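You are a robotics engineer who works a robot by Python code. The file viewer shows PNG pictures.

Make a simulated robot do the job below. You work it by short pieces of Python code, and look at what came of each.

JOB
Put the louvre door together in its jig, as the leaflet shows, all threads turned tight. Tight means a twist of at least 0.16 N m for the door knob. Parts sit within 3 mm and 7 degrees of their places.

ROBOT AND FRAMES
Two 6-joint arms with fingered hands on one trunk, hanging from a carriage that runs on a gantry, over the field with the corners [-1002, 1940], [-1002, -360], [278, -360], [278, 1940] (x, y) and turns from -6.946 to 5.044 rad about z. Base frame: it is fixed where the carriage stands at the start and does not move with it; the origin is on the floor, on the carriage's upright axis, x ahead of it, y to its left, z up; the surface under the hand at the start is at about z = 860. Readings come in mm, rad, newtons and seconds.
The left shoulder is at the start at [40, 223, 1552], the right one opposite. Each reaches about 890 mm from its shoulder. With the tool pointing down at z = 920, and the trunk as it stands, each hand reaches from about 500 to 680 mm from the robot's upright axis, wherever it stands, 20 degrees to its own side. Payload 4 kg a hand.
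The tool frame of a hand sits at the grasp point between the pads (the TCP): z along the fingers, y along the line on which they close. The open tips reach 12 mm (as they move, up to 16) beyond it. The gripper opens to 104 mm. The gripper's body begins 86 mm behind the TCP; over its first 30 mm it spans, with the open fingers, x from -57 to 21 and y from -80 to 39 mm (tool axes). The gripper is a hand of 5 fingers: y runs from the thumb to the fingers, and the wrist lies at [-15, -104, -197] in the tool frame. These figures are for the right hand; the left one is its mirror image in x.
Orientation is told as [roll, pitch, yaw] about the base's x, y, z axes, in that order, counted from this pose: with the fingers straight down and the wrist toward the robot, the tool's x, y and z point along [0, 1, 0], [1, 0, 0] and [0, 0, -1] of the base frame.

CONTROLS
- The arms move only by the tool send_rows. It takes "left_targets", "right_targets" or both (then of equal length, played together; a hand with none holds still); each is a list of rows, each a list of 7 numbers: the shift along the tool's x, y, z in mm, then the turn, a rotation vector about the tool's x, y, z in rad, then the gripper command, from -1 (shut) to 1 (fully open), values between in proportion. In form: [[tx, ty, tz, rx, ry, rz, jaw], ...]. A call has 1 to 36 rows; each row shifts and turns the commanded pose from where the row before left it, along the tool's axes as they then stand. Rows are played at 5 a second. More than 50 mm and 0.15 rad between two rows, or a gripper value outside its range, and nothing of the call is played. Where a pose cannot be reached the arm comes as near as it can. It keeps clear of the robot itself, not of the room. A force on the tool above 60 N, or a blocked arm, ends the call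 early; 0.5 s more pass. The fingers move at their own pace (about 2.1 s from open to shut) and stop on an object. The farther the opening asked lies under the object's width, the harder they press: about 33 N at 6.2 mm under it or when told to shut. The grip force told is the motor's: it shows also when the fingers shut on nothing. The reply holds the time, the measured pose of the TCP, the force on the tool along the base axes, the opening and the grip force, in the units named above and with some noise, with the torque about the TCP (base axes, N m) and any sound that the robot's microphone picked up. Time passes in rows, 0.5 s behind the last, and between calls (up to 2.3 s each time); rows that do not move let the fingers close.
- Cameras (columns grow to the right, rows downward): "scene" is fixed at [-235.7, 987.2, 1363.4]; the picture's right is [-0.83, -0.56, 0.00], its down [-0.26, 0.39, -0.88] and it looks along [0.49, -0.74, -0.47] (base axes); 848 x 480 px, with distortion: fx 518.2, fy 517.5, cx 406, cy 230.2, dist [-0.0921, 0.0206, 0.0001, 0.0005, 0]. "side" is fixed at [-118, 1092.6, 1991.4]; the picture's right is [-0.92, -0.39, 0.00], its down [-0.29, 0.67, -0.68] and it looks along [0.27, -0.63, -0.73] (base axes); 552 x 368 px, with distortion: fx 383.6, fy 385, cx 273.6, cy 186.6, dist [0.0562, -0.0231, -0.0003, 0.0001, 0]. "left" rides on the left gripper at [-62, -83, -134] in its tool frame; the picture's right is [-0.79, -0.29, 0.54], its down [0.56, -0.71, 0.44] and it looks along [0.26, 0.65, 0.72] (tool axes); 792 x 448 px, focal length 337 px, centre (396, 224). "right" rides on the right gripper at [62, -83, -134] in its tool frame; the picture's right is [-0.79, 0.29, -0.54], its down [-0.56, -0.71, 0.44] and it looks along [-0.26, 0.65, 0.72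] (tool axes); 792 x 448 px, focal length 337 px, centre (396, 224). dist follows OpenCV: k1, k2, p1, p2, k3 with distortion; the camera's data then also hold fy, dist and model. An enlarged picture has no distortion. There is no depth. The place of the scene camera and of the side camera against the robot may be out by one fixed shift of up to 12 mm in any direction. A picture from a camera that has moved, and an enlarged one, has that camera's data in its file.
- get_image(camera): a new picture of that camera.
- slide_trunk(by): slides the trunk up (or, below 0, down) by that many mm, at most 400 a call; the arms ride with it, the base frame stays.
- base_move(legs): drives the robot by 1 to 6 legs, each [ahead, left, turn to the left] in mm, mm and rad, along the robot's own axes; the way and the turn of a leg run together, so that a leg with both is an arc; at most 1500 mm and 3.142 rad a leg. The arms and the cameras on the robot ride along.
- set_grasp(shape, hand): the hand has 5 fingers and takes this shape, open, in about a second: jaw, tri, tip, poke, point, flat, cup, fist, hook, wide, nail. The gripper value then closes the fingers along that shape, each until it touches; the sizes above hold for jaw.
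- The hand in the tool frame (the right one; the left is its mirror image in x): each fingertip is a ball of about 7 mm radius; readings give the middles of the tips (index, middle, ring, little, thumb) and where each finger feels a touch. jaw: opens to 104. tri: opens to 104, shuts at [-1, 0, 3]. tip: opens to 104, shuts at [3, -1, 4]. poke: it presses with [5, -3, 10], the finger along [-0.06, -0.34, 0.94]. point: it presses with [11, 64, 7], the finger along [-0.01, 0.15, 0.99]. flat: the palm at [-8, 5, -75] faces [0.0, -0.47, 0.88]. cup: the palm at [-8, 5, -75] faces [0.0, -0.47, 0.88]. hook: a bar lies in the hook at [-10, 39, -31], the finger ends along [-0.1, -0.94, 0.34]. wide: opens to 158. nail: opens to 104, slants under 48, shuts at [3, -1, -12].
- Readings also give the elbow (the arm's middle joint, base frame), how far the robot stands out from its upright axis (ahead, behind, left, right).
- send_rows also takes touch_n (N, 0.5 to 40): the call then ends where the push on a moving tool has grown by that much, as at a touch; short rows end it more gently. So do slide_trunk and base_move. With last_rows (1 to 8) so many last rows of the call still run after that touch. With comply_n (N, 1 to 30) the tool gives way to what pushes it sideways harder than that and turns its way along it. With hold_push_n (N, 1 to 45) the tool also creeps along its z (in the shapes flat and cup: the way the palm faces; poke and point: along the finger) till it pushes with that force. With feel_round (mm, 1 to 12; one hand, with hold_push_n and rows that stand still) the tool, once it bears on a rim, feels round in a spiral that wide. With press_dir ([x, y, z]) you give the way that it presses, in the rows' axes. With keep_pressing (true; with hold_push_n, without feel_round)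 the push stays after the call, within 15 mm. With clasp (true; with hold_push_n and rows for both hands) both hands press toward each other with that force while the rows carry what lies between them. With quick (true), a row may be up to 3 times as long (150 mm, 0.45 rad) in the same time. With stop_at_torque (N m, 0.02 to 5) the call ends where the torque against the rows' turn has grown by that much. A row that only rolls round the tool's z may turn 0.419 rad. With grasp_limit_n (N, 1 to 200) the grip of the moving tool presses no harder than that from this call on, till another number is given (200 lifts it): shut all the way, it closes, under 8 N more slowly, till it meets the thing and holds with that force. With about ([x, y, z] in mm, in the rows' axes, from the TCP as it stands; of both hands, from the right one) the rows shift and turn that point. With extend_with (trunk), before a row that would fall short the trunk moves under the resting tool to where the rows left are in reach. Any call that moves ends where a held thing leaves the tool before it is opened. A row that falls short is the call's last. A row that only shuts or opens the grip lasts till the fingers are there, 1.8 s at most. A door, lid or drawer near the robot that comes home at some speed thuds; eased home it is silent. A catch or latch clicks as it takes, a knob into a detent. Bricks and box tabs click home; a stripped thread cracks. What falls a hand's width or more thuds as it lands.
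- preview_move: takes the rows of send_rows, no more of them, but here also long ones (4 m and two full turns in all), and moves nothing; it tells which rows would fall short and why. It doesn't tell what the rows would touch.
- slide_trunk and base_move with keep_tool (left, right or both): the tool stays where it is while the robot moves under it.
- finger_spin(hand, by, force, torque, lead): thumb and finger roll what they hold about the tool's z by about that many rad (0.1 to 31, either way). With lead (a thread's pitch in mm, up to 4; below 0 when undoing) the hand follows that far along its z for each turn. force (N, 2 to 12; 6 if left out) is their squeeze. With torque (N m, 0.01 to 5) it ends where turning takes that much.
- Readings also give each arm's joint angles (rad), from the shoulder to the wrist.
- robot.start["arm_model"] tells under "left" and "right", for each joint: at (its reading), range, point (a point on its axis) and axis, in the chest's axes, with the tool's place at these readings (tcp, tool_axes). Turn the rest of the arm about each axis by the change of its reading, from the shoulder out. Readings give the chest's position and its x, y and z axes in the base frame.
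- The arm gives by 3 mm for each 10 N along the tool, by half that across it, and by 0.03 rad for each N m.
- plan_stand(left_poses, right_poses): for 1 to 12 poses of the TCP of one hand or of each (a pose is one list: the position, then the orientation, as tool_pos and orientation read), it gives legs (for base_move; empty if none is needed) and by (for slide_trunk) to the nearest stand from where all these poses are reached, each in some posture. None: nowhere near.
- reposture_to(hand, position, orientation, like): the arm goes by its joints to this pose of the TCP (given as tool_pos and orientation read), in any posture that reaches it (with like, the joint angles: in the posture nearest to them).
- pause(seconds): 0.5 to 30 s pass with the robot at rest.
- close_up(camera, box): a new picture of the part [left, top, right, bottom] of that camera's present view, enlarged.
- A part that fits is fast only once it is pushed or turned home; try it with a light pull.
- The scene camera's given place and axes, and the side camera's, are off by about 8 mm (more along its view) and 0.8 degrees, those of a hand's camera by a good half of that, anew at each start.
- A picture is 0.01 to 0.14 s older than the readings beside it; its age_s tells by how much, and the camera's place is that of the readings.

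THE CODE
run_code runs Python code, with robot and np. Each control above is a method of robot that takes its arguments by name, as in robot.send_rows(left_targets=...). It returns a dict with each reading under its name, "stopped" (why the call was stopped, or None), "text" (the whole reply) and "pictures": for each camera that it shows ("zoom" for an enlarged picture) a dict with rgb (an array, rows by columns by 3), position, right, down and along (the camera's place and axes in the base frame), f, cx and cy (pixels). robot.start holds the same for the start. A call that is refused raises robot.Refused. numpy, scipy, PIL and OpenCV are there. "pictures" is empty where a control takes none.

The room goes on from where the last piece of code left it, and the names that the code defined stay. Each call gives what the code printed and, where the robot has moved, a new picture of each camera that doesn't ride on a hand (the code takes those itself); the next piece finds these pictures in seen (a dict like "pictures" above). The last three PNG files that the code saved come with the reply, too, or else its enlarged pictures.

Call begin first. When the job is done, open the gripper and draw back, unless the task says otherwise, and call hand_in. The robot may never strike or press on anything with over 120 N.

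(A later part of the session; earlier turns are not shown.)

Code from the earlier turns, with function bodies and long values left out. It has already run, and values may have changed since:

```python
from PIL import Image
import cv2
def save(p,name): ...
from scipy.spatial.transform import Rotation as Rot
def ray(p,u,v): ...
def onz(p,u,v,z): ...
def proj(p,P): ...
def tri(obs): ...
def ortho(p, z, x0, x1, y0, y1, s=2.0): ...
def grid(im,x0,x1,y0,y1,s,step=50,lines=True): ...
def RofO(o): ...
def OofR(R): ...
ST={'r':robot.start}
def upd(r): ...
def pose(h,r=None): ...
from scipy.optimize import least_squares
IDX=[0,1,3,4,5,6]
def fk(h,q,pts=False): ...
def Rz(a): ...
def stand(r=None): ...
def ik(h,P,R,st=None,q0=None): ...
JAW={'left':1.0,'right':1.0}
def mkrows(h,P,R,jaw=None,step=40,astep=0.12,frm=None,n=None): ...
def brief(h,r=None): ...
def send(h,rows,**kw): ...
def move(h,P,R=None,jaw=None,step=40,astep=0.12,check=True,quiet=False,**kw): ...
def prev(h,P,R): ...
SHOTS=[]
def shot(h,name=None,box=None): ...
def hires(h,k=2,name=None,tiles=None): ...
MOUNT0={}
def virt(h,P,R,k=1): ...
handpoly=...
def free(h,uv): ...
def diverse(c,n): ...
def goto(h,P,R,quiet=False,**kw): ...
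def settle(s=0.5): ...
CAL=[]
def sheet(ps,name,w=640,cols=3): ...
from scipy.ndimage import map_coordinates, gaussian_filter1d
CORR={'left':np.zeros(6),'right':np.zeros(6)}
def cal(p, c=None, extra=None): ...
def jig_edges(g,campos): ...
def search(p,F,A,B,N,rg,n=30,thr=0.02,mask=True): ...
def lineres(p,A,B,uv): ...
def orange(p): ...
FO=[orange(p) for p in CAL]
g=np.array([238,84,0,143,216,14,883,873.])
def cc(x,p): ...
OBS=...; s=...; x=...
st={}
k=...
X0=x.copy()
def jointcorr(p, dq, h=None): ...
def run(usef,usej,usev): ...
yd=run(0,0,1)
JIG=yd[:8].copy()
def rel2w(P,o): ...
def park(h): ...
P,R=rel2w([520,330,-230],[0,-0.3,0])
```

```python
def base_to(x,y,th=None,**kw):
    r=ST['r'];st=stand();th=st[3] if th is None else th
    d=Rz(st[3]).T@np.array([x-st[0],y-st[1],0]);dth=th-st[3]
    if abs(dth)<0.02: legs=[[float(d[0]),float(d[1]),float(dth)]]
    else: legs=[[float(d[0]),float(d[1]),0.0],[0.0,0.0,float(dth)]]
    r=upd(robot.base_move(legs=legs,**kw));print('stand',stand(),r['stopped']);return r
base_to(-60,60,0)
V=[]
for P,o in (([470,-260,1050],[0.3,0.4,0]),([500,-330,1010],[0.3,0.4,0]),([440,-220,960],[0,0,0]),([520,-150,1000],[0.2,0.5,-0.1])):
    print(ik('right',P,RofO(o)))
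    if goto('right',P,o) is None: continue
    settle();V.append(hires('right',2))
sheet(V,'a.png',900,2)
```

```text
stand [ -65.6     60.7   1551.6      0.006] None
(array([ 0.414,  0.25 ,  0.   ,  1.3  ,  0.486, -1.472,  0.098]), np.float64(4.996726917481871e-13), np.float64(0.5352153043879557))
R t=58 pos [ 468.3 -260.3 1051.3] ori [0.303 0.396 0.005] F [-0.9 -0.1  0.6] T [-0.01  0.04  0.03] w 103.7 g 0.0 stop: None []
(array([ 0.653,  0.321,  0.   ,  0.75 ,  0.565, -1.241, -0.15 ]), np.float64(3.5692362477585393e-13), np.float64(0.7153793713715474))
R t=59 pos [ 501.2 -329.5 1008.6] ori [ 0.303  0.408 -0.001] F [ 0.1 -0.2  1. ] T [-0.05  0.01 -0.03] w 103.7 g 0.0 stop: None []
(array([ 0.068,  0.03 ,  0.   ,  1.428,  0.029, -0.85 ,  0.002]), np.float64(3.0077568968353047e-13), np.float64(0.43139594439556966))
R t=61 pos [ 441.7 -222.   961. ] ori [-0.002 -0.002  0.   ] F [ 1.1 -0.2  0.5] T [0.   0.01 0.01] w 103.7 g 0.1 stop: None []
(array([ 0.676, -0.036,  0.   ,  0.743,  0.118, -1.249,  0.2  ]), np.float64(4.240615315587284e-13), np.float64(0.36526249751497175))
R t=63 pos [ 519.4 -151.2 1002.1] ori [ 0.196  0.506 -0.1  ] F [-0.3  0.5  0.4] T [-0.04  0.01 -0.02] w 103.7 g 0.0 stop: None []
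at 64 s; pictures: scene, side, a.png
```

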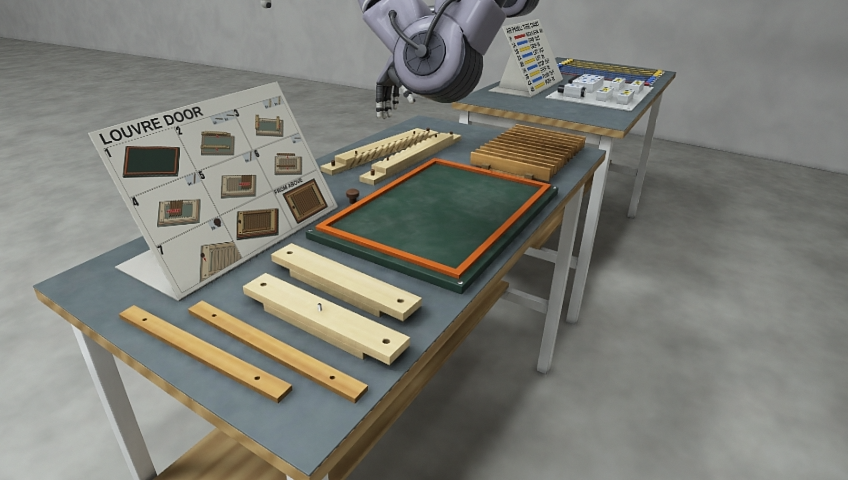

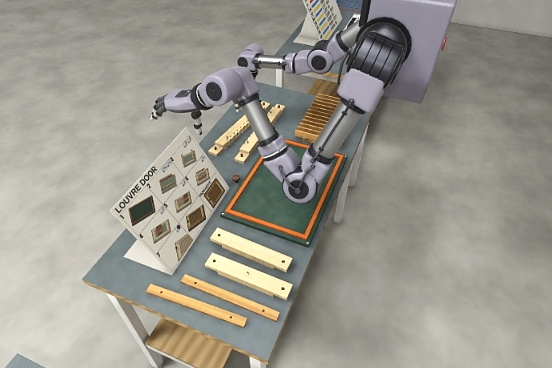

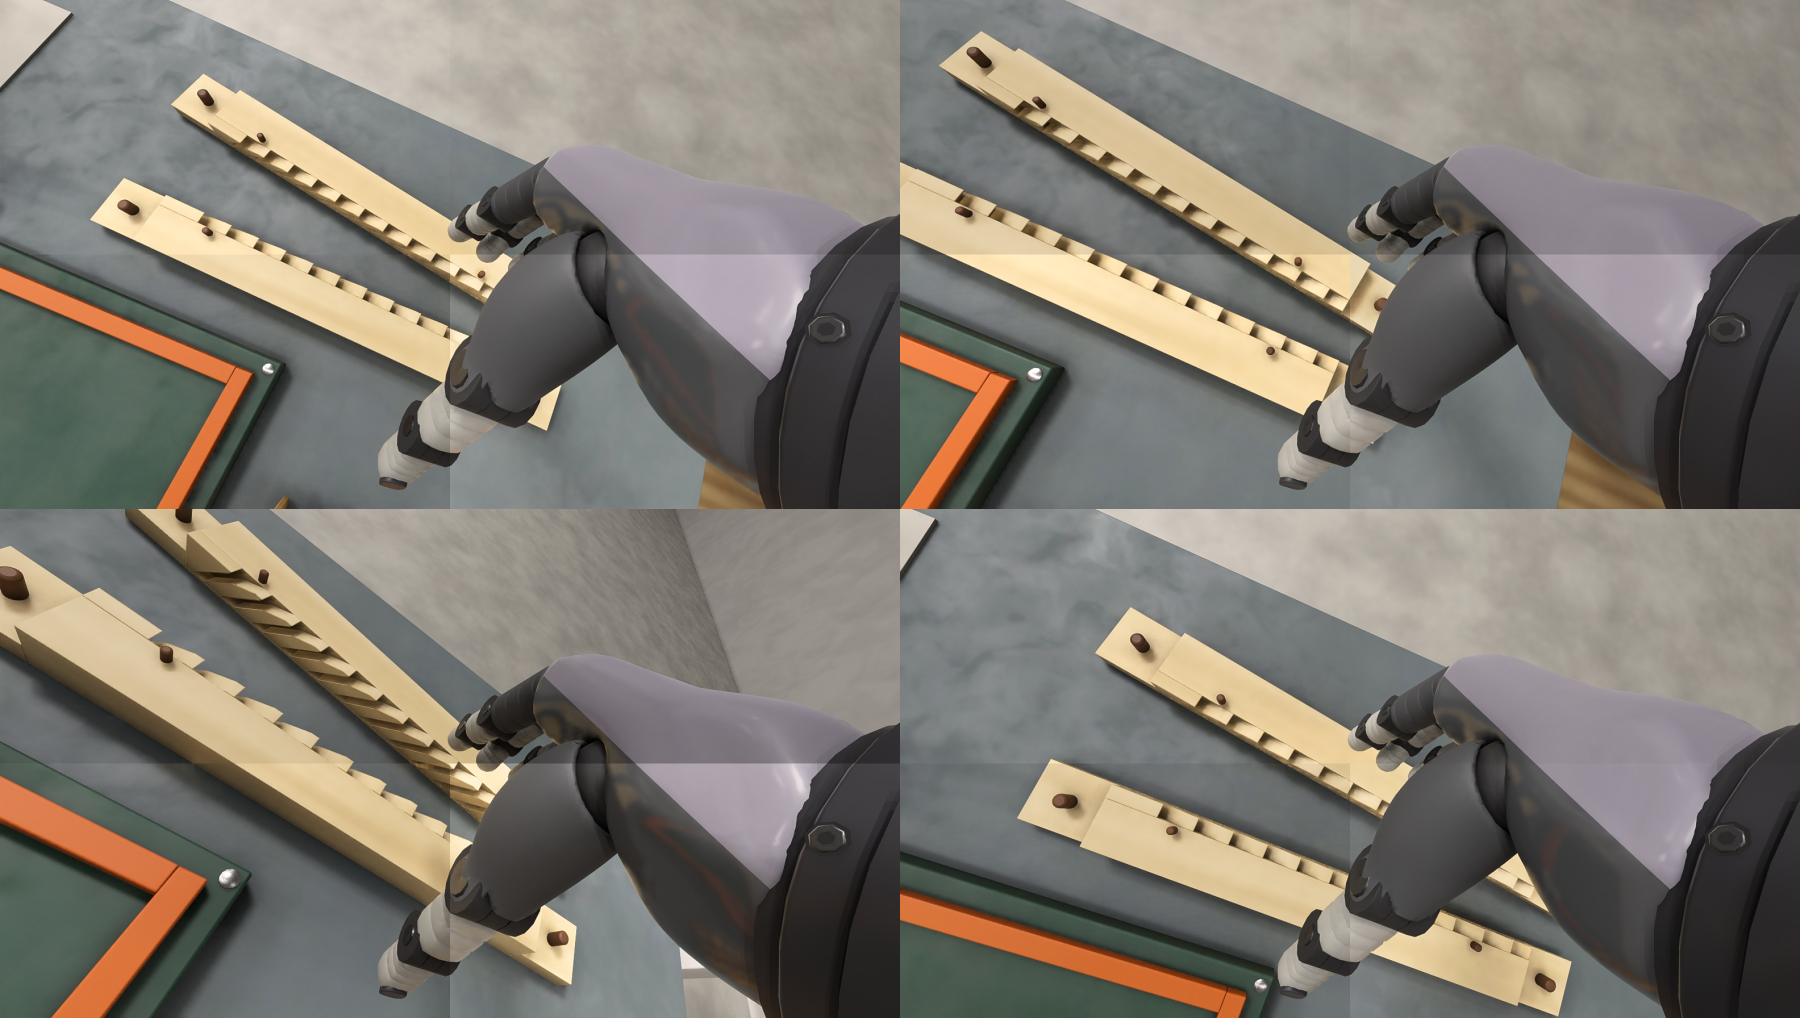

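```python
Q=[cal(p) for p in V];k=1584/900
def T(*obs): 
    X,e=tri([(Q[i],(u-900*(i%2))*k,(v-509*(i//2))*k) for i,u,v in obs]);return X.round(1),e.round(1)
print('near lap +y outer',T((0,90,219),(3,1018,818)),'inner',T((0,124,178),(3,1051,759),(2,11,546)))
print('near top +y outer',T((0,135,237),(3,1080,846),(2,15,626)),'inner',T((0,166,194),(3,1110,785),(2,99,588)))
print('near -y lap outer',T((0,547,430),(3,1558,1016),(2,572,985)))
print('far lap +y inner',T((0,171,104),(1,939,66),(3,1095,652)),'outer',T((0,203,74),(1,981,31),(3,1130,607)))
print('far top +y outer',T((0,239,91),(1,1019,48),(3,1185,633),(2,238,521)))
Image.fromarray(grid(ortho(Q[3],894,440,660,-400,90,3),440,660,-400,90,3,20,False)).save('a.png')
Image.fromarray(grid(ortho(Q[1],894,440,660,-400,90,3),440,660,-400,90,3,20,False)).save('b.png')
```

```text
near lap +y outer (array([454.3,  43.4, 874.9]), array([0.1, 0.1])) inner (array([498.6,  43.4, 872.7]), array([0.3, 0.3, 0.5]))
near top +y outer (array([453.4,  -5.1, 886.3]), array([1.3, 1. , 0.6])) inner (array([497.2,  -6. , 887.5]), array([0.9, 1.2, 0.8]))
near -y lap outer (array([ 441.7, -396.1,  872.1]), array([0.3, 0.1, 0.4]))
far lap +y inner (array([583.1,  52.8, 870.9]), array([0.4, 0.3, 0.1])) outer (array([626.8,  45.8, 871.4]), array([0.1, 0.3, 0.3]))
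far top +y outer (array([619. ,  -4.4, 886.1]), array([0.9, 0.7, 0.2, 0.3]))
at 64 s; pictures: a.png, b.png
```

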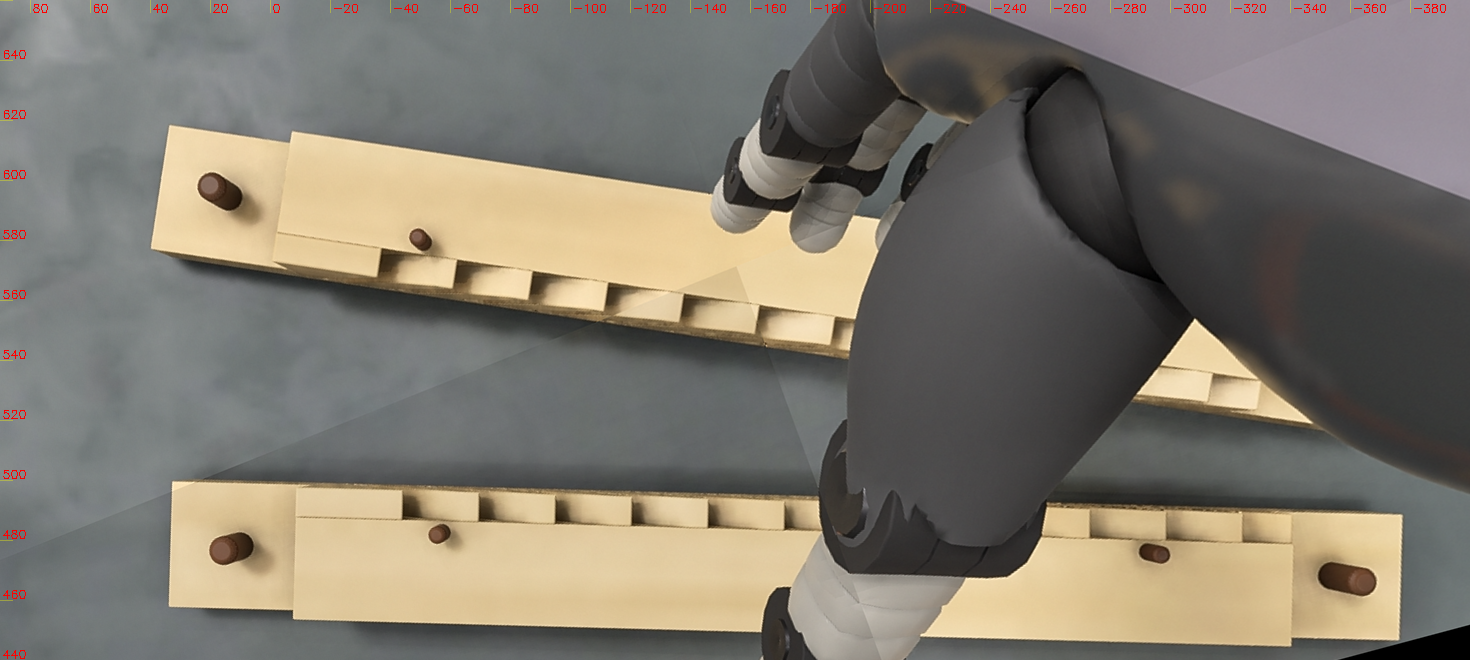

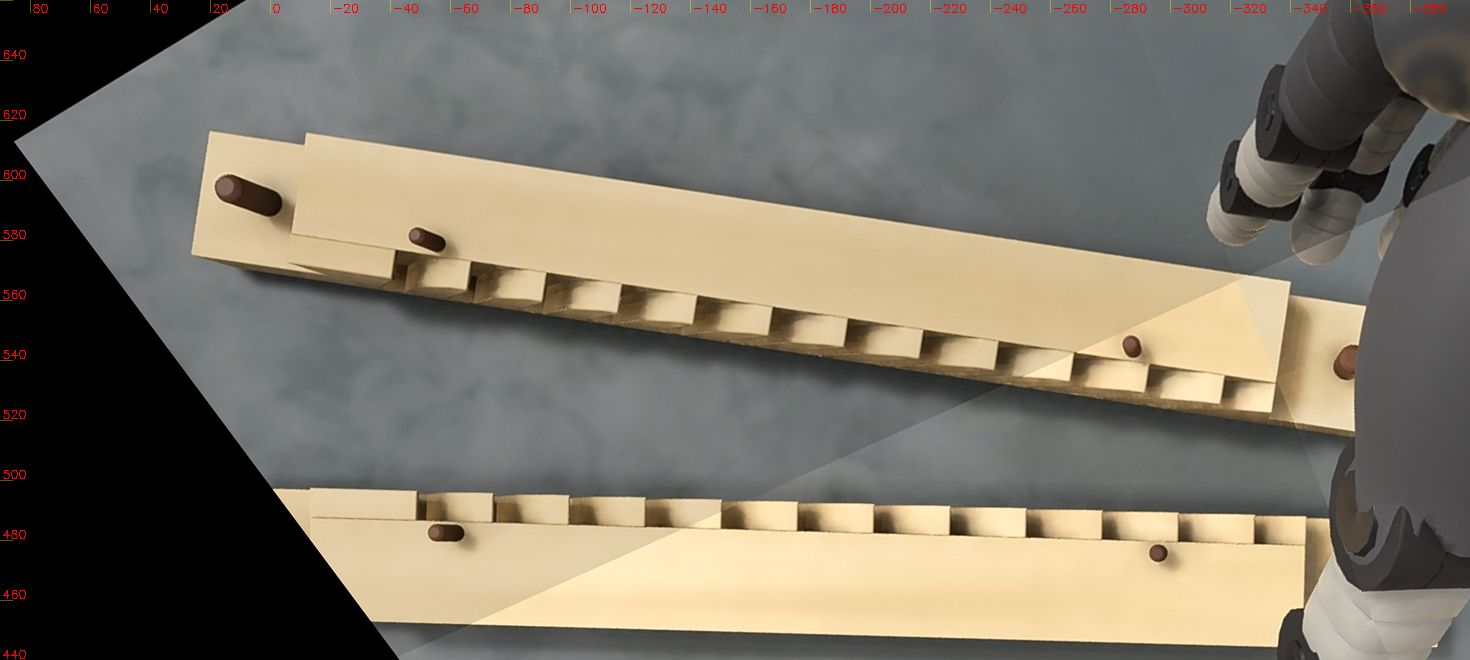

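```python
def box_edges(lo,hi,skip=()):
    E=[]
    for ax in range(3):
        o=[a for a in range(3) if a!=ax]
        for s0 in(0,1):
            for s1 in(0,1):
                A=np.array(lo,float);A[o[0]]=(lo,hi)[s0][o[0]];A[o[1]]=(lo,hi)[s1][o[1]];B=A.copy();B[ax]=hi[ax];E.append((A,B))
    return E
def occluded(o,X,boxes,m=0.4):
    occ=np.zeros(len(X),bool);D=X-o
    for lo,hi in boxes:
        lo=np.array(lo)+m;hi=np.array(hi)-m
        with np.errstate(divide='ignore',invalid='ignore'):
            t0=(lo-o)/D;t1=(hi-o)/D
        tn=np.nanmax(np.minimum(t0,t1),1);tf=np.nanmin(np.maximum(t0,t1),1)
        occ|=(tn<tf)&(tn<1)&(tf>0)
    return occ
def Fimg(p):
    if 'F' not in p or p['F'] is None: return np.sqrt(p['rgb'].astype(np.float32)/255)
    return p['F']
def handmask(p):
    # dark / grey-lilac pixels joined to the hand's body, inside a generous region
    return None
def search2(q,F,A,B,rg,ds=6,thr=0.012,vis=None,excl=None):
    n=max(2,min(40,int(np.linalg.norm(B-A)/ds)));t=(np.arange(n)+.5)/n;X=A+np.outer(t,B-A)
    ok=(X-q['position'])@q['along']>30
    if vis is not None: ok&=vis(X)
    X=X[ok]
    if len(X)==0: return np.zeros((0,2))
    uv=proj(q,X);H,W=F.shape[:2]
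    ok=(uv[:,0]>8)&(uv[:,0]<W-8)&(uv[:,1]>8)&(uv[:,1]<H-8)
    if excl is not None and ok.any(): ok[ok]&=~excl(uv[ok])
    X=X[ok];uv=uv[ok]
    if len(X)==0: return np.zeros((0,2))
    d=proj(q,X+(B-A)*1e-3)-uv;d/=np.linalg.norm(d,axis=1)[:,None];nr=np.stack([-d[:,1],d[:,0]],1)
    s=np.arange(-rg-3,rg+3.01,0.5)
    pts=uv[:,None,None]+s[None,None,:,None]*nr[:,None,None]+np.arange(-3,4)[None,:,None,None]*d[:,None,None]
    pr=cv2.remap(F,pts[...,0].reshape(-1,len(s)).astype(np.float32),pts[...,1].reshape(-1,len(s)).astype(np.float32),cv2.INTER_LINEAR,borderMode=cv2.BORDER_REPLICATE).reshape(len(X),7,len(s),-1).mean(1)
    g=np.linalg.norm(gaussian_filter1d(pr,1.6,axis=1,order=1)*2,axis=2)
    gw=g*(1-0.4*(s/(rg+3))**2);i=6+np.argmax(gw[:,6:-6],1);a=np.arange(len(X))
    g0,g1,g2=g[a,i-1],g[a,i],g[a,i+1];ok=(g1>thr)&(g1>=g0)&(g1>=g2)
    o=0.5*(g0-g2)/(g0-2*g1+g2-1e-12)
    return (uv+nr*(s[i]+0.5*o)[:,None])[ok]
def Rp(x): return Rot.from_euler('xyz',x[3:6]).as_matrix()
def mkexcl(p,poly=None):
    if p['cam'] not in CORR: return None
    poly=handpoly if poly is None else poly
    def f(uv):
        if 'k' in p: u=uv/p['k']
        else: u=(uv-[p['cx'],p['cy']])*336.9/p['f']+[396,224]
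        if p['cam']=='right': u=np.stack([792-u[:,0],u[:,1]],1)
        return np.array([cv2.pointPolygonTest(poly,(float(a),float(b)),False)>=0 for a,b in u])
    return f
def fit(views,objs,rgs=(14,7,3,2),dims=None,freed=(),perview=True,verbose=True,poly=None,sv=(0.6,0.0015)):
    """objs: list of dict(model=f(dims)->(edges,boxes), x=pose6, free=mask6, [sig]=prior). dims: dict."""
    dims=dict(dims or {});n=len(views);no=len(objs)
    y0=np.r_[np.concatenate([o['x'] for o in objs]),[dims[k] for k in freed],np.zeros(6*n)]
    act=np.r_[np.concatenate([o['free'] for o in objs]),np.ones(len(freed)),np.full(6*n,perview)].astype(bool)
    sc=np.r_[np.tile([1,1,1,.004,.004,.004],no),np.ones(len(freed)),np.tile([1,1,1,.003,.003,.003],n)]
    sig=np.r_[np.concatenate([o.get('sig',[30,30,30,.3,.3,.3]) for o in objs]),np.full(len(freed),10.),np.tile([sv[0]]*3+[sv[1]]*3,n)]
    yi=y0.copy();Fs=[Fimg(p) for p in views];EX=[mkexcl(p,poly) for p in views]
    def unpack(y):
        d=dict(dims);d.update({k:y[6*no+i] for i,k in enumerate(freed)})
        M=[o['model'](d) for o in objs];Ps=[(y[6*i:6*i+3],Rp(y[6*i:6*i+6])) for i in range(no)]
        b=6*no+len(freed);Q=[cal(p,extra=y[b+6*i:b+6*i+6]) for i,p in enumerate(views)]
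        return d,M,Ps,Q
    for rg in rgs:
        d,M,Ps,Q=unpack(y0);OB=[]
        for vi,q in enumerate(Q):
            def vis(X):
                occ=np.zeros(len(X),bool)
                for (E,Bx),(t,R) in zip(M,Ps): occ|=occluded(R.T@(q['position']-t),(X-t)@R,Bx)
                return ~occ
            for oi,((E,Bx),(t,R)) in enumerate(zip(M,Ps)):
                for ei,(A,B) in enumerate(E):
                    uv=search2(q,Fs[vi],R@A+t,R@B+t,min(rg,objs[oi].get('rg',99))*q['f']/674 if q['f']>700 else min(rg,objs[oi].get('rg',99)),vis=vis,excl=EX[vi])
                    if len(uv)>=1: OB.append((vi,oi,ei,uv))
        vi_=np.concatenate([np.full(len(o[3]),o[0]) for o in OB]);UV=np.concatenate([o[3] for o in OB]);ob_=np.concatenate([np.full(len(o[3]),k) for k,o in enumerate(OB)])
        def res(z):
            y=y0.copy();y[act]=z;d,M,Ps,Q=unpack(y)
            EW=[np.array(M[i][0])@Ps[i][1].T+Ps[i][0] if len(M[i][0]) else None for i in range(no)]
            AB=np.array([EW[o[1]][o[2]] for o in OB]);v=np.array([o[0] for o in OB])
            C=np.array([[q['right'],q['down'],q['along']] for q in Q])[v];O=np.array([q['position'] for q in Q])[v]
            nn=np.einsum('nij,nj->ni',C,np.cross(AB[:,0]-O,AB[:,1]-O));nn/=np.hypot(nn[:,0],nn[:,1])[:,None]
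            K=np.array([[q['cx'],q['cy'],q['f']] for q in Q])[vi_];nn=nn[ob_]
            r=(nn[:,0]*(UV[:,0]-K[:,0])+nn[:,1]*(UV[:,1]-K[:,1])+nn[:,2]*K[:,2])*674/K[:,2]
            fs=max(0.5,rg/5);r=np.sign(r)*fs*np.sqrt(np.log1p((r/fs)**2))
            return np.r_[r,((y-yi)/sig)[act]*1.0]
        s=least_squares(res,y0[act],x_scale=sc[act],max_nfev=12);y0[act]=s.x
    d,M,Ps,Q=unpack(y0);r=s.fun[:len(UV)]
    if verbose:
        print('pts',len(UV),'med',np.median(np.abs(r)).round(2),{k:round(float(d[k]),2) for k in freed})
        for i in range(no):
            if any(objs[i]['free']): print(' obj',i,y0[6*i:6*i+3].round(2),(y0[6*i+3:6*i+6]).round(4).tolist(),'n',sum(len(o[3]) for o in OB if o[1]==i))
        if perview: print(' view corr',(y0[6*no+len(freed):].reshape(-1,6)*[1,1,1,1e3,1e3,1e3]).round(1).tolist())
    return dict(x=[y0[6*i:6*i+6].copy() for i in range(no)],dims=d,Q=Q,M=M,Ps=Ps,OB=OB)
def overlay(f,vi,pts=True):
    q=f['Q'][vi];im=q['rgb'].copy()
    for (E,Bx),(t,R) in zip(f['M'],f['Ps']):
        for A,B in E:
            X=A+np.outer(np.linspace(0,1,max(4,int(np.linalg.norm(B-A)/1.5))),B-A);X=X@R.T+t
            occ=np.zeros(len(X),bool)
            for (E2,B2),(t2,R2) in zip(f['M'],f['Ps']): occ|=occluded(R2.T@(q['position']-t2),(X-t2)@R2,B2)
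            X=X[~occ&((X-q['position'])@q['along']>30)]
            if len(X):
                for u,v in proj(q,X):
                    if 0<=u<im.shape[1]-1 and 0<=v<im.shape[0]-1: im[int(round(v)),int(round(u))]=(255,0,255)
    if pts:
        for o in f['OB']:
            if o[0]==vi:
                for u,v in o[3]: cv2.circle(im,(int(round(u)),int(round(v))),1,(0,0,255),-1)
    return im
def seg(a,b): return (np.array(a,float),np.array(b,float))
def jig_model(d):
    a,b,w,h=JIG[3],JIG[4],JIG[5],JIG[6]-JIG[7];E=[]
    Bx=[([a,-b-w,0],[a+w,b+w,h]),([-a-w,-b-w,0],[-a,b+w,h]),([-a-w,b,0],[a+w,b+w,h]),([-a-w,-b-w,0],[a+w,-b,h])]
    for s in(1,-1):
        for o in(0,w):
            for z in(0,h):
                E.append(seg([s*(a+o),-b+8,z],[s*(a+o),b-8,z]));E.append(seg([-a+8,s*(b+o),z],[a-8,s*(b+o),z]))
    return E,Bx
JOBJ=dict(model=jig_model,x=np.array([JIG[0],JIG[1],JIG[7],0,0,JIG[2]]),free=np.zeros(6),rg=4)
def stile_model(s):
    # origin: middle of the length, middle of the width, bottom. s=+1: grooves toward +x (near stile)
    def m(d):
        L,W,H,h,l,g=d['L']/2,d['W']/2,d['H'],d['h'],d['l']/2,d['g'];E=[]
        for e in(1,-1):
            E+=[seg([-W,e*L,h],[W,e*L,h]),seg([-W,e*L,0],[W,e*L,0]),seg([-W,e*l,H],[W,e*l,H])]
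            for t in(1,-1): E+=[seg([t*W,e*l,h],[t*W,e*L,h]),seg([t*W,e*L,0],[t*W,e*L,h])]
            E+=[seg([-s*W,e*l,h],[-s*W,e*l,H])]
        E+=[seg([-s*W,-l,H],[-s*W,l,H]),seg([-s*W,-L,0],[-s*W,L,0]),seg([s*W,l-30,H],[s*W,l,H])]
        return E,[([-W,-L,0],[W,L,h]),([-W,-l,0],[W,l,H])]
    return m
DIM=dict(L=440,W=44.5,H=30,h=15,l=340,g=10)
objs=[dict(model=stile_model(1),x=np.array([470.2,-176.5,857,0,0,-0.0287]),free=[1,1,1,0,0,1]),dict(model=stile_model(-1),x=np.array([572,-168.5,857,0,0,-0.152]),free=[1,1,1,0,0,1]),JOBJ]
f=fit(V+[CAL[0],CAL[4],CAL[6],CAL[12],CAL[13]],objs,dims=DIM,freed=['L','W','H','h','l'])
Image.fromarray(overlay(f,3)).save('a.png');Image.fromarray(overlay(f,2)).save('b.png')
```

```text
pts 3487 med 0.15 {'L': 439.86, 'W': 45.0, 'H': 28.15, 'h': 13.65, 'l': 339.81}
 obj 0 [ 470.11 -175.69  859.94] [0.0, 0.0, -0.0285] n 882
 obj 1 [ 571.02 -169.6   860.06] [0.0, 0.0, -0.1508] n 587
 view corr [[-0.2, -0.4, 0.5, -0.0, -0.4, -0.8], [0.0, 0.0, -1.1, -0.7, -0.5, 0.3], [0.4, -0.0, -1.1, 1.5, 1.1, 0.9], [0.0, 0.1, -0.2, 0.1, 0.5, 0.8], [-0.3, -0.3, 0.6, -0.4, 1.0, 0.2], [0.4, -0.5, -0.2, -0.3, -1.6, -0.8], [-0.4, -0.0, -0.9, -1.5, -0.9, 0.8], [0.2, -0.1, -0.3, 0.9, 1.5, -0.7], [-0.2, 0.4, 0.1, -0.2, -0.2, 0.4]]
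at 64 s; pictures: a.png, b.png
```

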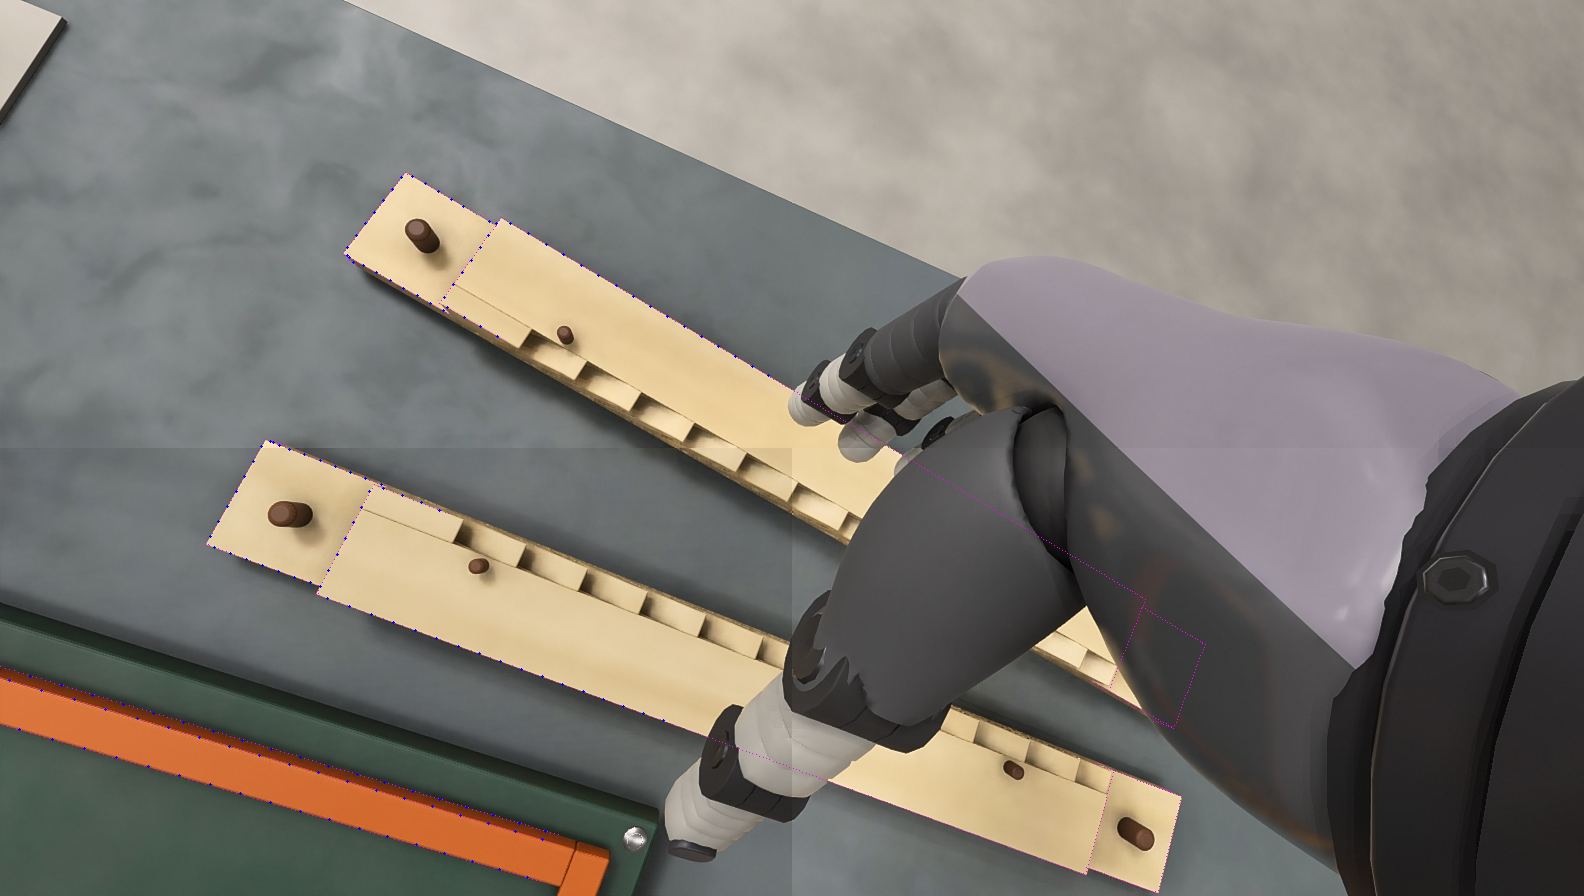

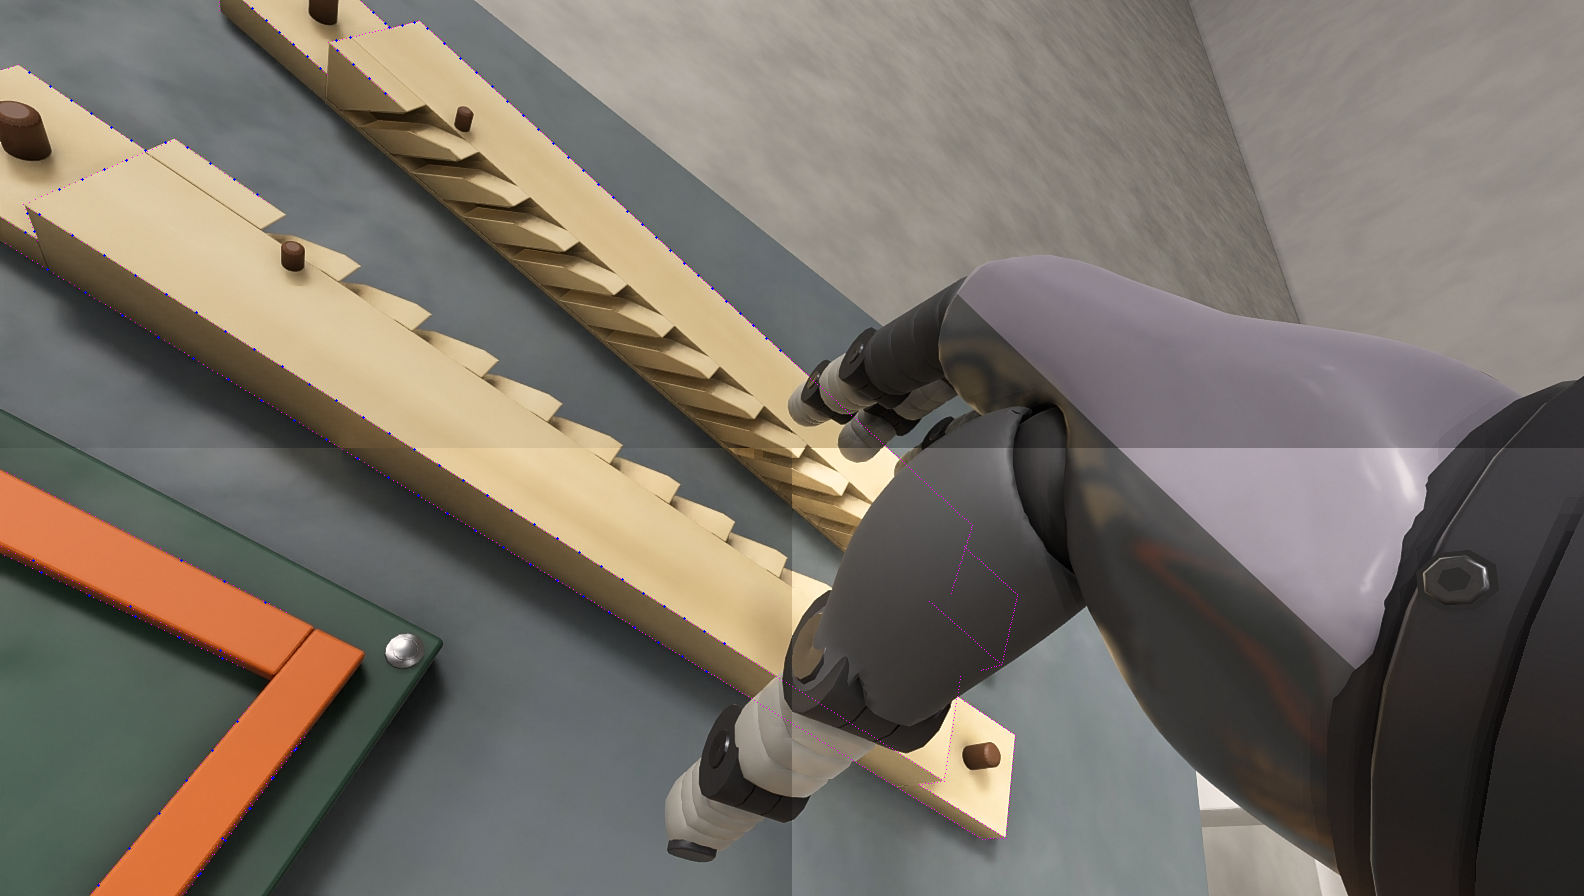

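```python
DIM=f['dims'];SN,SF=f['x'][0],f['x'][1]
def zoomat(h,X,z=4,name=None):
    P,R=pose(h);v=virt(h,P,R);uv=proj(v,X).mean(0) if np.ndim(X)>1 else proj(v,X)[0]
    w,hh=792/z,448/z;l=int(np.clip(uv[0]-w/2,0,792-w));t=int(np.clip(uv[1]-hh/2,0,448-hh))
    return shot(h,name,[l,t,l+int(w),t+int(hh)])
def plane(q,O,U,Vv,ur,vr,s):
    # picture right=U, up=Vv
    u=np.arange(ur[0],ur[1],1/s);v=np.arange(vr[1],vr[0],-1/s);uu,vv=np.meshgrid(u,v)
    P=O+uu.ravel()[:,None]*U+vv.ravel()[:,None]*Vv;uv=proj(q,P).reshape(len(v),len(u),2).astype(np.float32)
    return cv2.remap(q['rgb'],uv[...,0],uv[...,1],cv2.INTER_CUBIC)
def ticks(im,ur,vr,s,step=5):
    im=im.copy();ov=im.copy()
    for u in np.arange(np.ceil(ur[0]/step)*step,ur[1],step):
        x=int(round((u-ur[0])*s));cv2.line(ov,(x,0),(x,im.shape[0]),(0,0,255),1)
        for a in(im,ov): cv2.putText(a,'%d'%u,(x+1,10),0,0.35,(255,0,0),1)
    for v in np.arange(np.ceil(vr[0]/step)*step,vr[1],step):
        y=int(round((vr[1]-v)*s));cv2.line(ov,(0,y),(im.shape[1],y),(0,0,255),1)
        for a in(im,ov): cv2.putText(a,'%d'%v,(0,y-1),0,0.35,(255,0,0),1)
    return cv2.addWeighted(im,0.8,ov,0.2,0)
goto('right',[530,-135,955],[0,-0.3,0]);settle()
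p=hires('right',2);f2=fit([p],[dict(model=stile_model(1),x=SN,free=np.zeros(6)),dict(model=stile_model(-1),x=SF,free=np.zeros(6)),JOBJ],dims=DIM,rgs=(5,3,2))
Rs=Rp(SF);O=SF[:3]+Rs@[-22.5,0,0]
z=zoomat('right',O+Rs@[0,120,14],4,'b.png');q=cal(z)
for kk in('position','right','down','along'): q[kk]=f2['Q'][0][kk]
Image.fromarray(ticks(plane(q,O,Rs@[0,-1,0],np.array([0,0,1.]),(-175,-70),(-5,35),14),(-175,-70),(-5,35),14)).save('a.png')
Image.fromarray(ticks(plane(f2['Q'][0],O,Rs@[0,-1,0],np.array([0,0,1.]),(-175,175),(-5,35),5),(-175,175),(-5,35),5,10)).save('c.png')
```

```text
R t=65 pos [ 530.2 -134.7  955.4] ori [ 0.002 -0.296 -0.005] F [-0.4 -0.1 -0.6] T [0.02 0.   0.  ] w 103.7 g 0.0 stop: None []
pts 75 med 0.15 {}
 view corr [[-0.1, 0.0, -0.7, -0.1, 0.3, 1.0]]
at 66 s; pictures: scene, side, b.png, a.png, c.png
```

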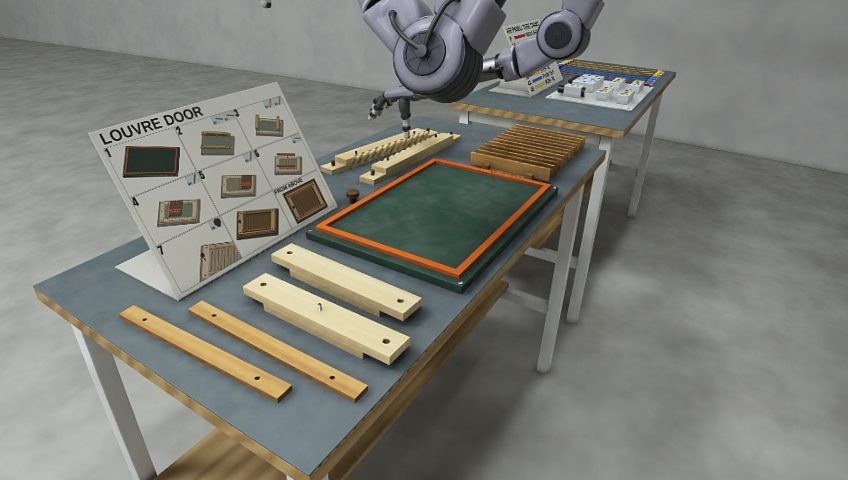

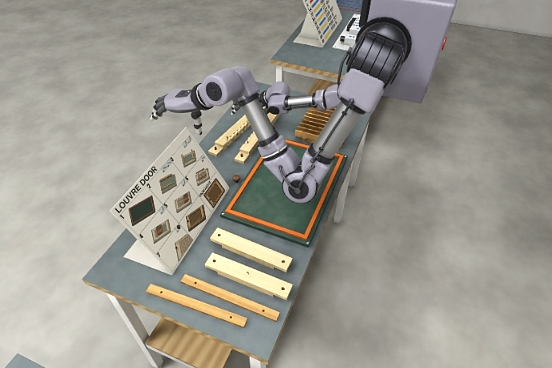

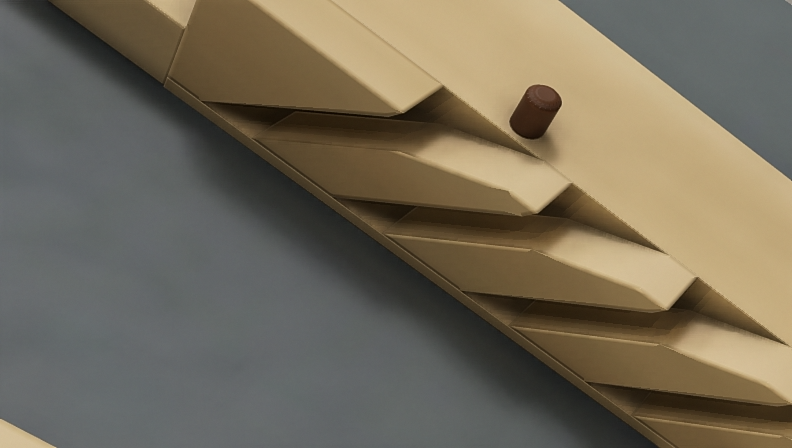

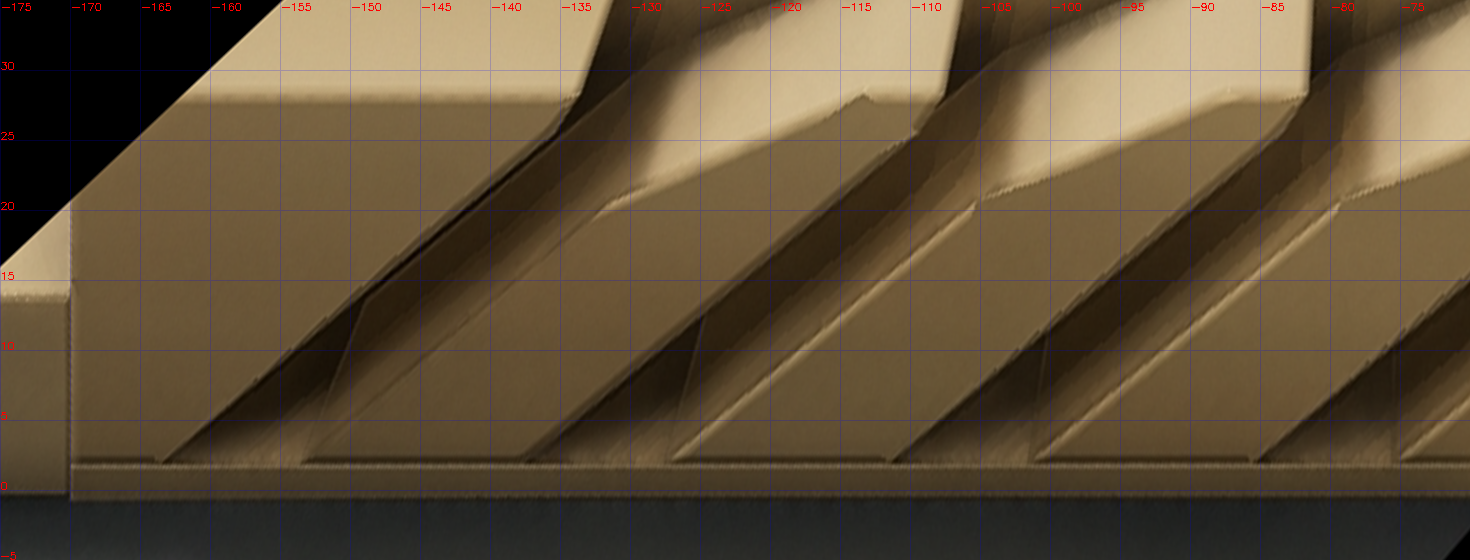

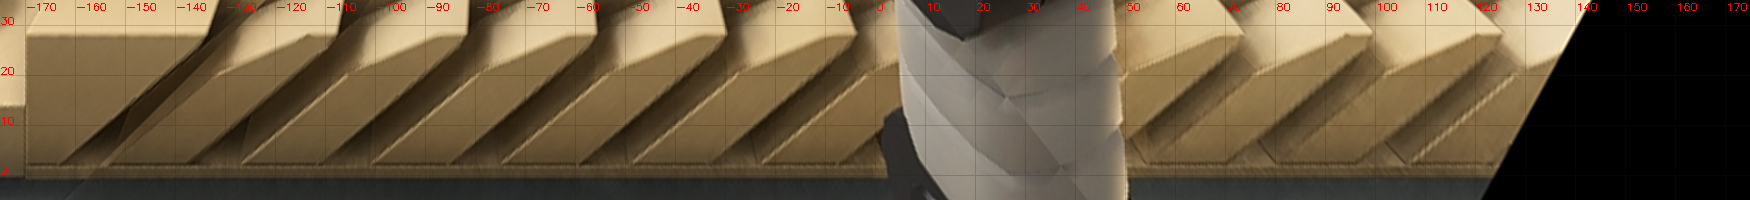

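```python
goto('right',[470,-176,1000],[0,0,0])
Image.fromarray(grid(ortho(cal(CAL[5]),888,40,500,370,740,2.5),40,500,370,740,2.5,20,False)).save('a.png')
Image.fromarray(grid(ortho(cal(SHOTS[7]),900,60,380,-520,-160,2.5),60,380,-520,-160,2.5,20,False)).save('b.png')
print([(p['id'],p['cam'],p.get('k')) for p in SHOTS[:10]])
```

```text
R t=67 pos [ 469.  -174.6  998.7] ori [ 0.002 -0.002  0.003] F [-0.2  0.   0.7] T [-0.02 -0.03 -0.02] w 103.8 g 0.0 stop: None []
[(0, 'left', None), (1, 'right', None), (2, 'left', None), (3, 'left', None), (4, 'right', None), (5, 'left', 2), (6, 'right', 4), (7, 'left', 2), (8, 'left', 2), (9, 'left', 2)]
at 67 s; pictures: scene, side, a.png, b.png
```

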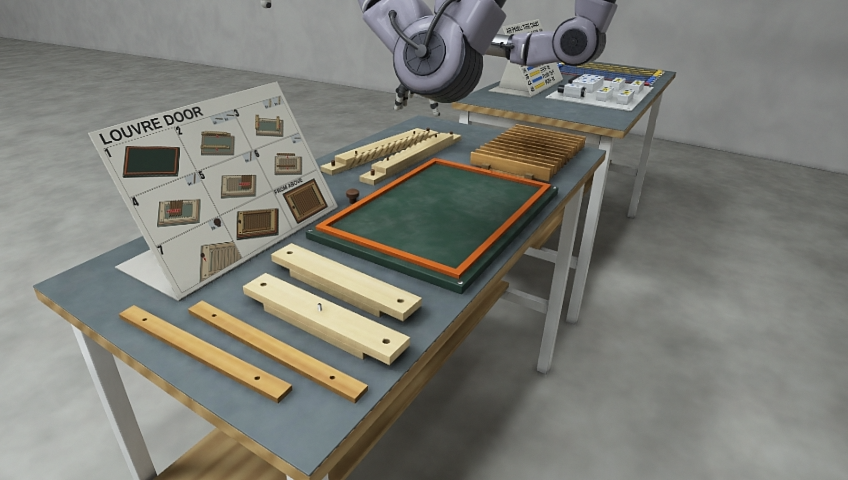

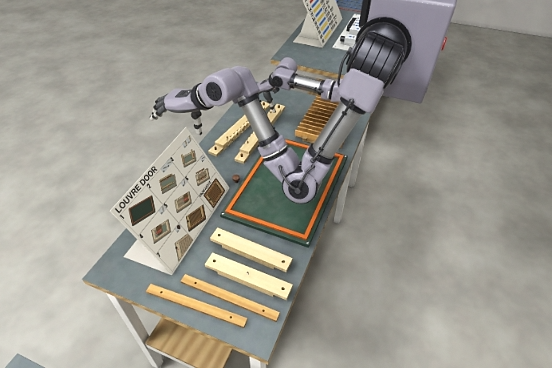

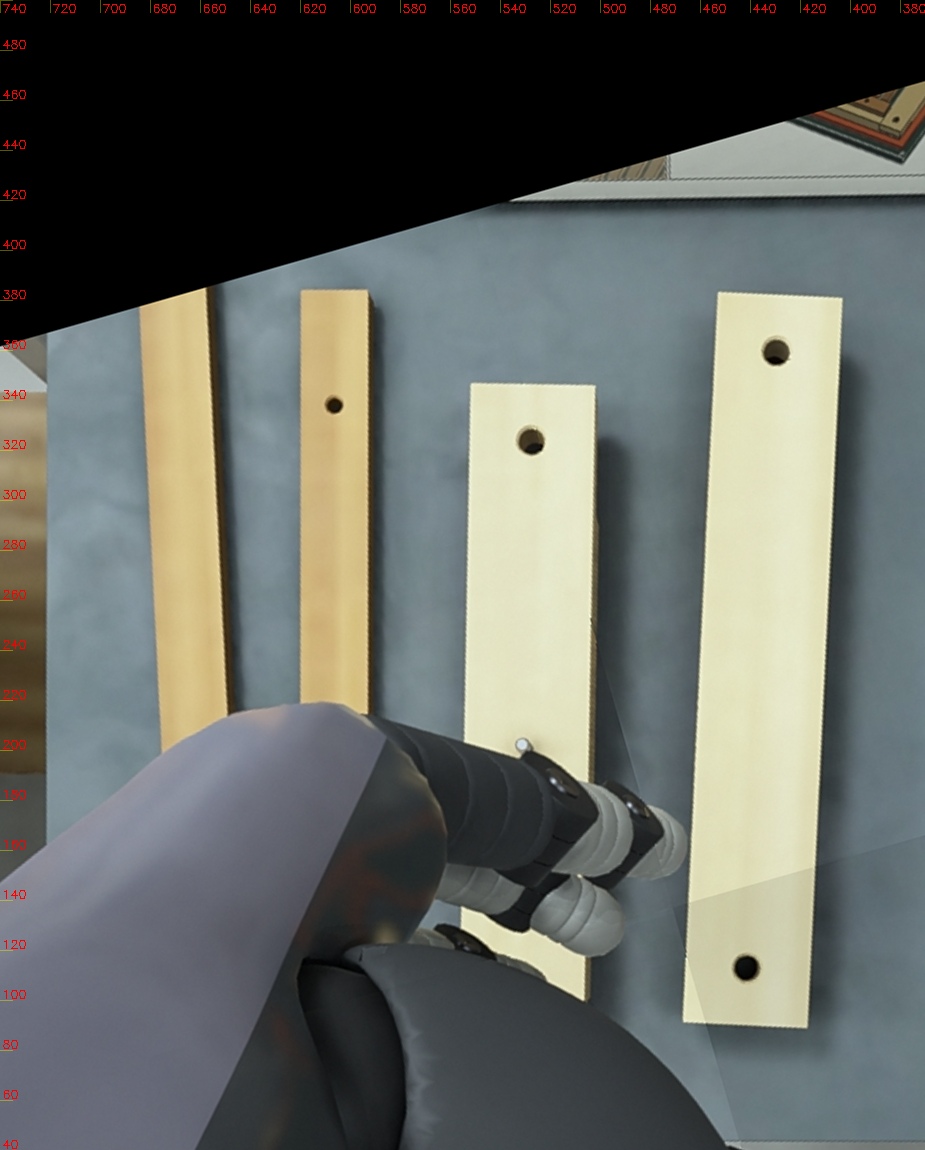

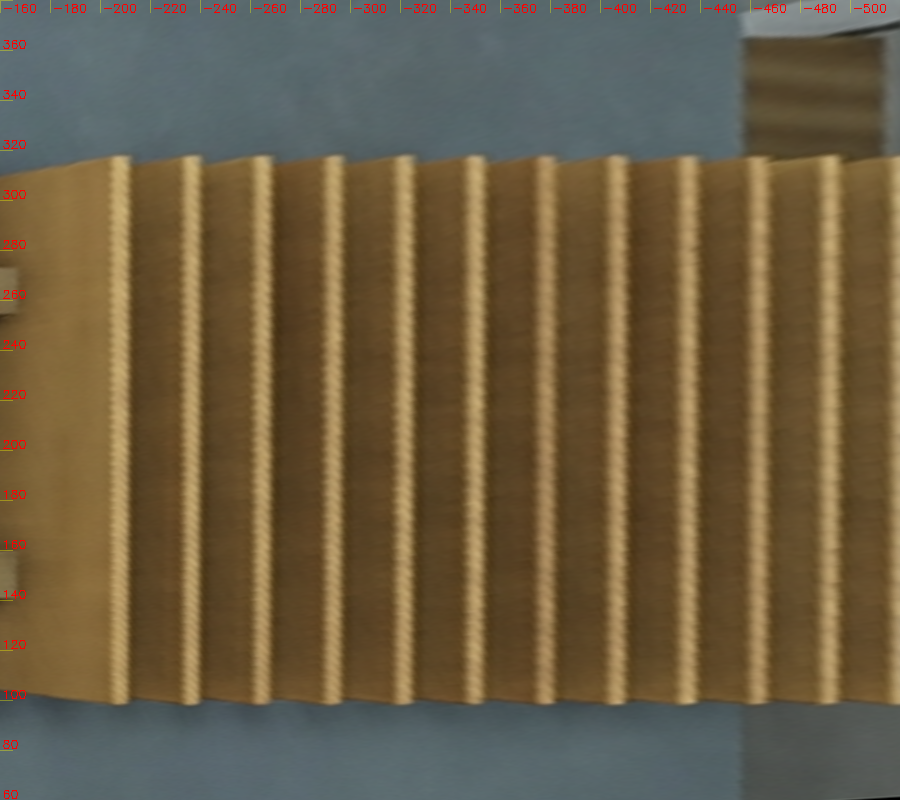

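```python
def jw(w): return float(np.clip(w/52-1,-1,1))
def movep(h,P,R,jaw=None,tol=0.25,it=3,quiet=False,**kw):
    R=np.array(R,float)
    if R.shape==(3,): R=RofO(R)
    P=np.array(P,float)
    r=goto(h,P,R,jaw=jaw,quiet=True,**kw)
    if r is None: return None
    for i in range(it):
        if r['stopped']: break
        P1,R1=pose(h)
        if np.linalg.norm(P1-P)<tol and np.linalg.norm(Rot.from_matrix(R1.T@R).as_rotvec())<0.0018: break
        r=move(h,P,R,quiet=True,**{k:v for k,v in kw.items() if k in('touch_n',)})
    if not quiet: brief(h,r)
    return r
def hold(h,n=3,jaw=None,**kw):
    j=JAW[h] if jaw is None else jaw
    return send(h,[[0,0,0,0,0,0,j]]*n,**kw)
movep('right',[SN[0],SN[1],920],[0,0,SN[5]],jaw=jw(68))
hold('right',3);print(ST['r']['right_fingertips'])
movep('right',[SN[0],SN[1],881],[0,0,SN[5]],touch_n=5)
print(ST['r']['text']);shot('right','a.png')
```

```text
R t=70 pos [ 470.8 -177.2  918.7] ori [ 0.001  0.003 -0.027] F [-0.2  0.2  0.6] T [ 0.01  0.03 -0.03] w 67.3 g 0.1 stop: None []
[[8.3, 41.4, 3.6], [-10.1, 40.9, 4.2], [-30.5, 41.2, -0.3], [-51.6, 41.1, -12.0], [-0.6, -41.1, 2.8]]
R t=74 pos [ 471.9 -175.8  881.7] ori [ 0.    -0.003 -0.028] F [-0.5 -0.2  0.4] T [ 0.   -0.01  0.01] w 67.3 g 0.1 stop: None []
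time: 73.9
left_tool_pos: [455.5, 389.6, 1322.6]
left_orientation: [0.003, -0.3, -0.005]
left_wrist_force: [-0.2, -0.4, -0.3]
left_ft_torque: [0.03, -0.01, 0.01]
left_width: 103.6
left_grasp_force: 0.0
left_shape: jaw
left_fingertips: [[-10.8, 57.3, 2.6], [9.8, 58.4, 3.5], [30.3, 59.1, -0.6], [55.6, 55.1, -18.1], [-0.1, -58.2, 1.4]]
left_joint angles: [0.237, 0.37, 0.0, 2.276, 0.283, -1.534, 0.232]
left_elbow: [79.1, 407.2, 1249.4]
right_tool_pos: [471.9, -175.8, 881.7]
right_orientation: [0.0, -0.003, -0.028]
right_wrist_force: [-0.5, -0.2, 0.4]
right_ft_torque: [0.0, -0.01, 0.01]
right_width: 67.3
right_grasp_force: 0.1
right_shape: jaw
right_fingertips: [[8.3, 41.4, 3.6], [-10.1, 40.9, 4.2], [-30.5, 41.2, -0.3], [-51.6, 41.1, -12.0], [-0.6, -41.1, 2.8]]
right_joint angles: [0.258, -0.063, 0.0, 0.881, -0.159, -0.496, 0.138]
right_elbow: [91.6, -141.6, 1227.6]
right joints allow a turn about the tool's z of: [1.047, -1.047]
trunk travel left (down, up): [-725.0, 75.0]
robot x, y, heading: [-63.2, 57.5, -0.001]
stands out: [606.0, 94.0, 415.0, 300.0]
chest position: [-65.1, 60.5, 1552.0]
chest axes: [[1.0, 0.0018, 0.0001], [-0.0018, 1.0, 0.0], [-0.0001, 0.0, 1.0]]
at 74 s; pictures: scene, side, a.png
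```

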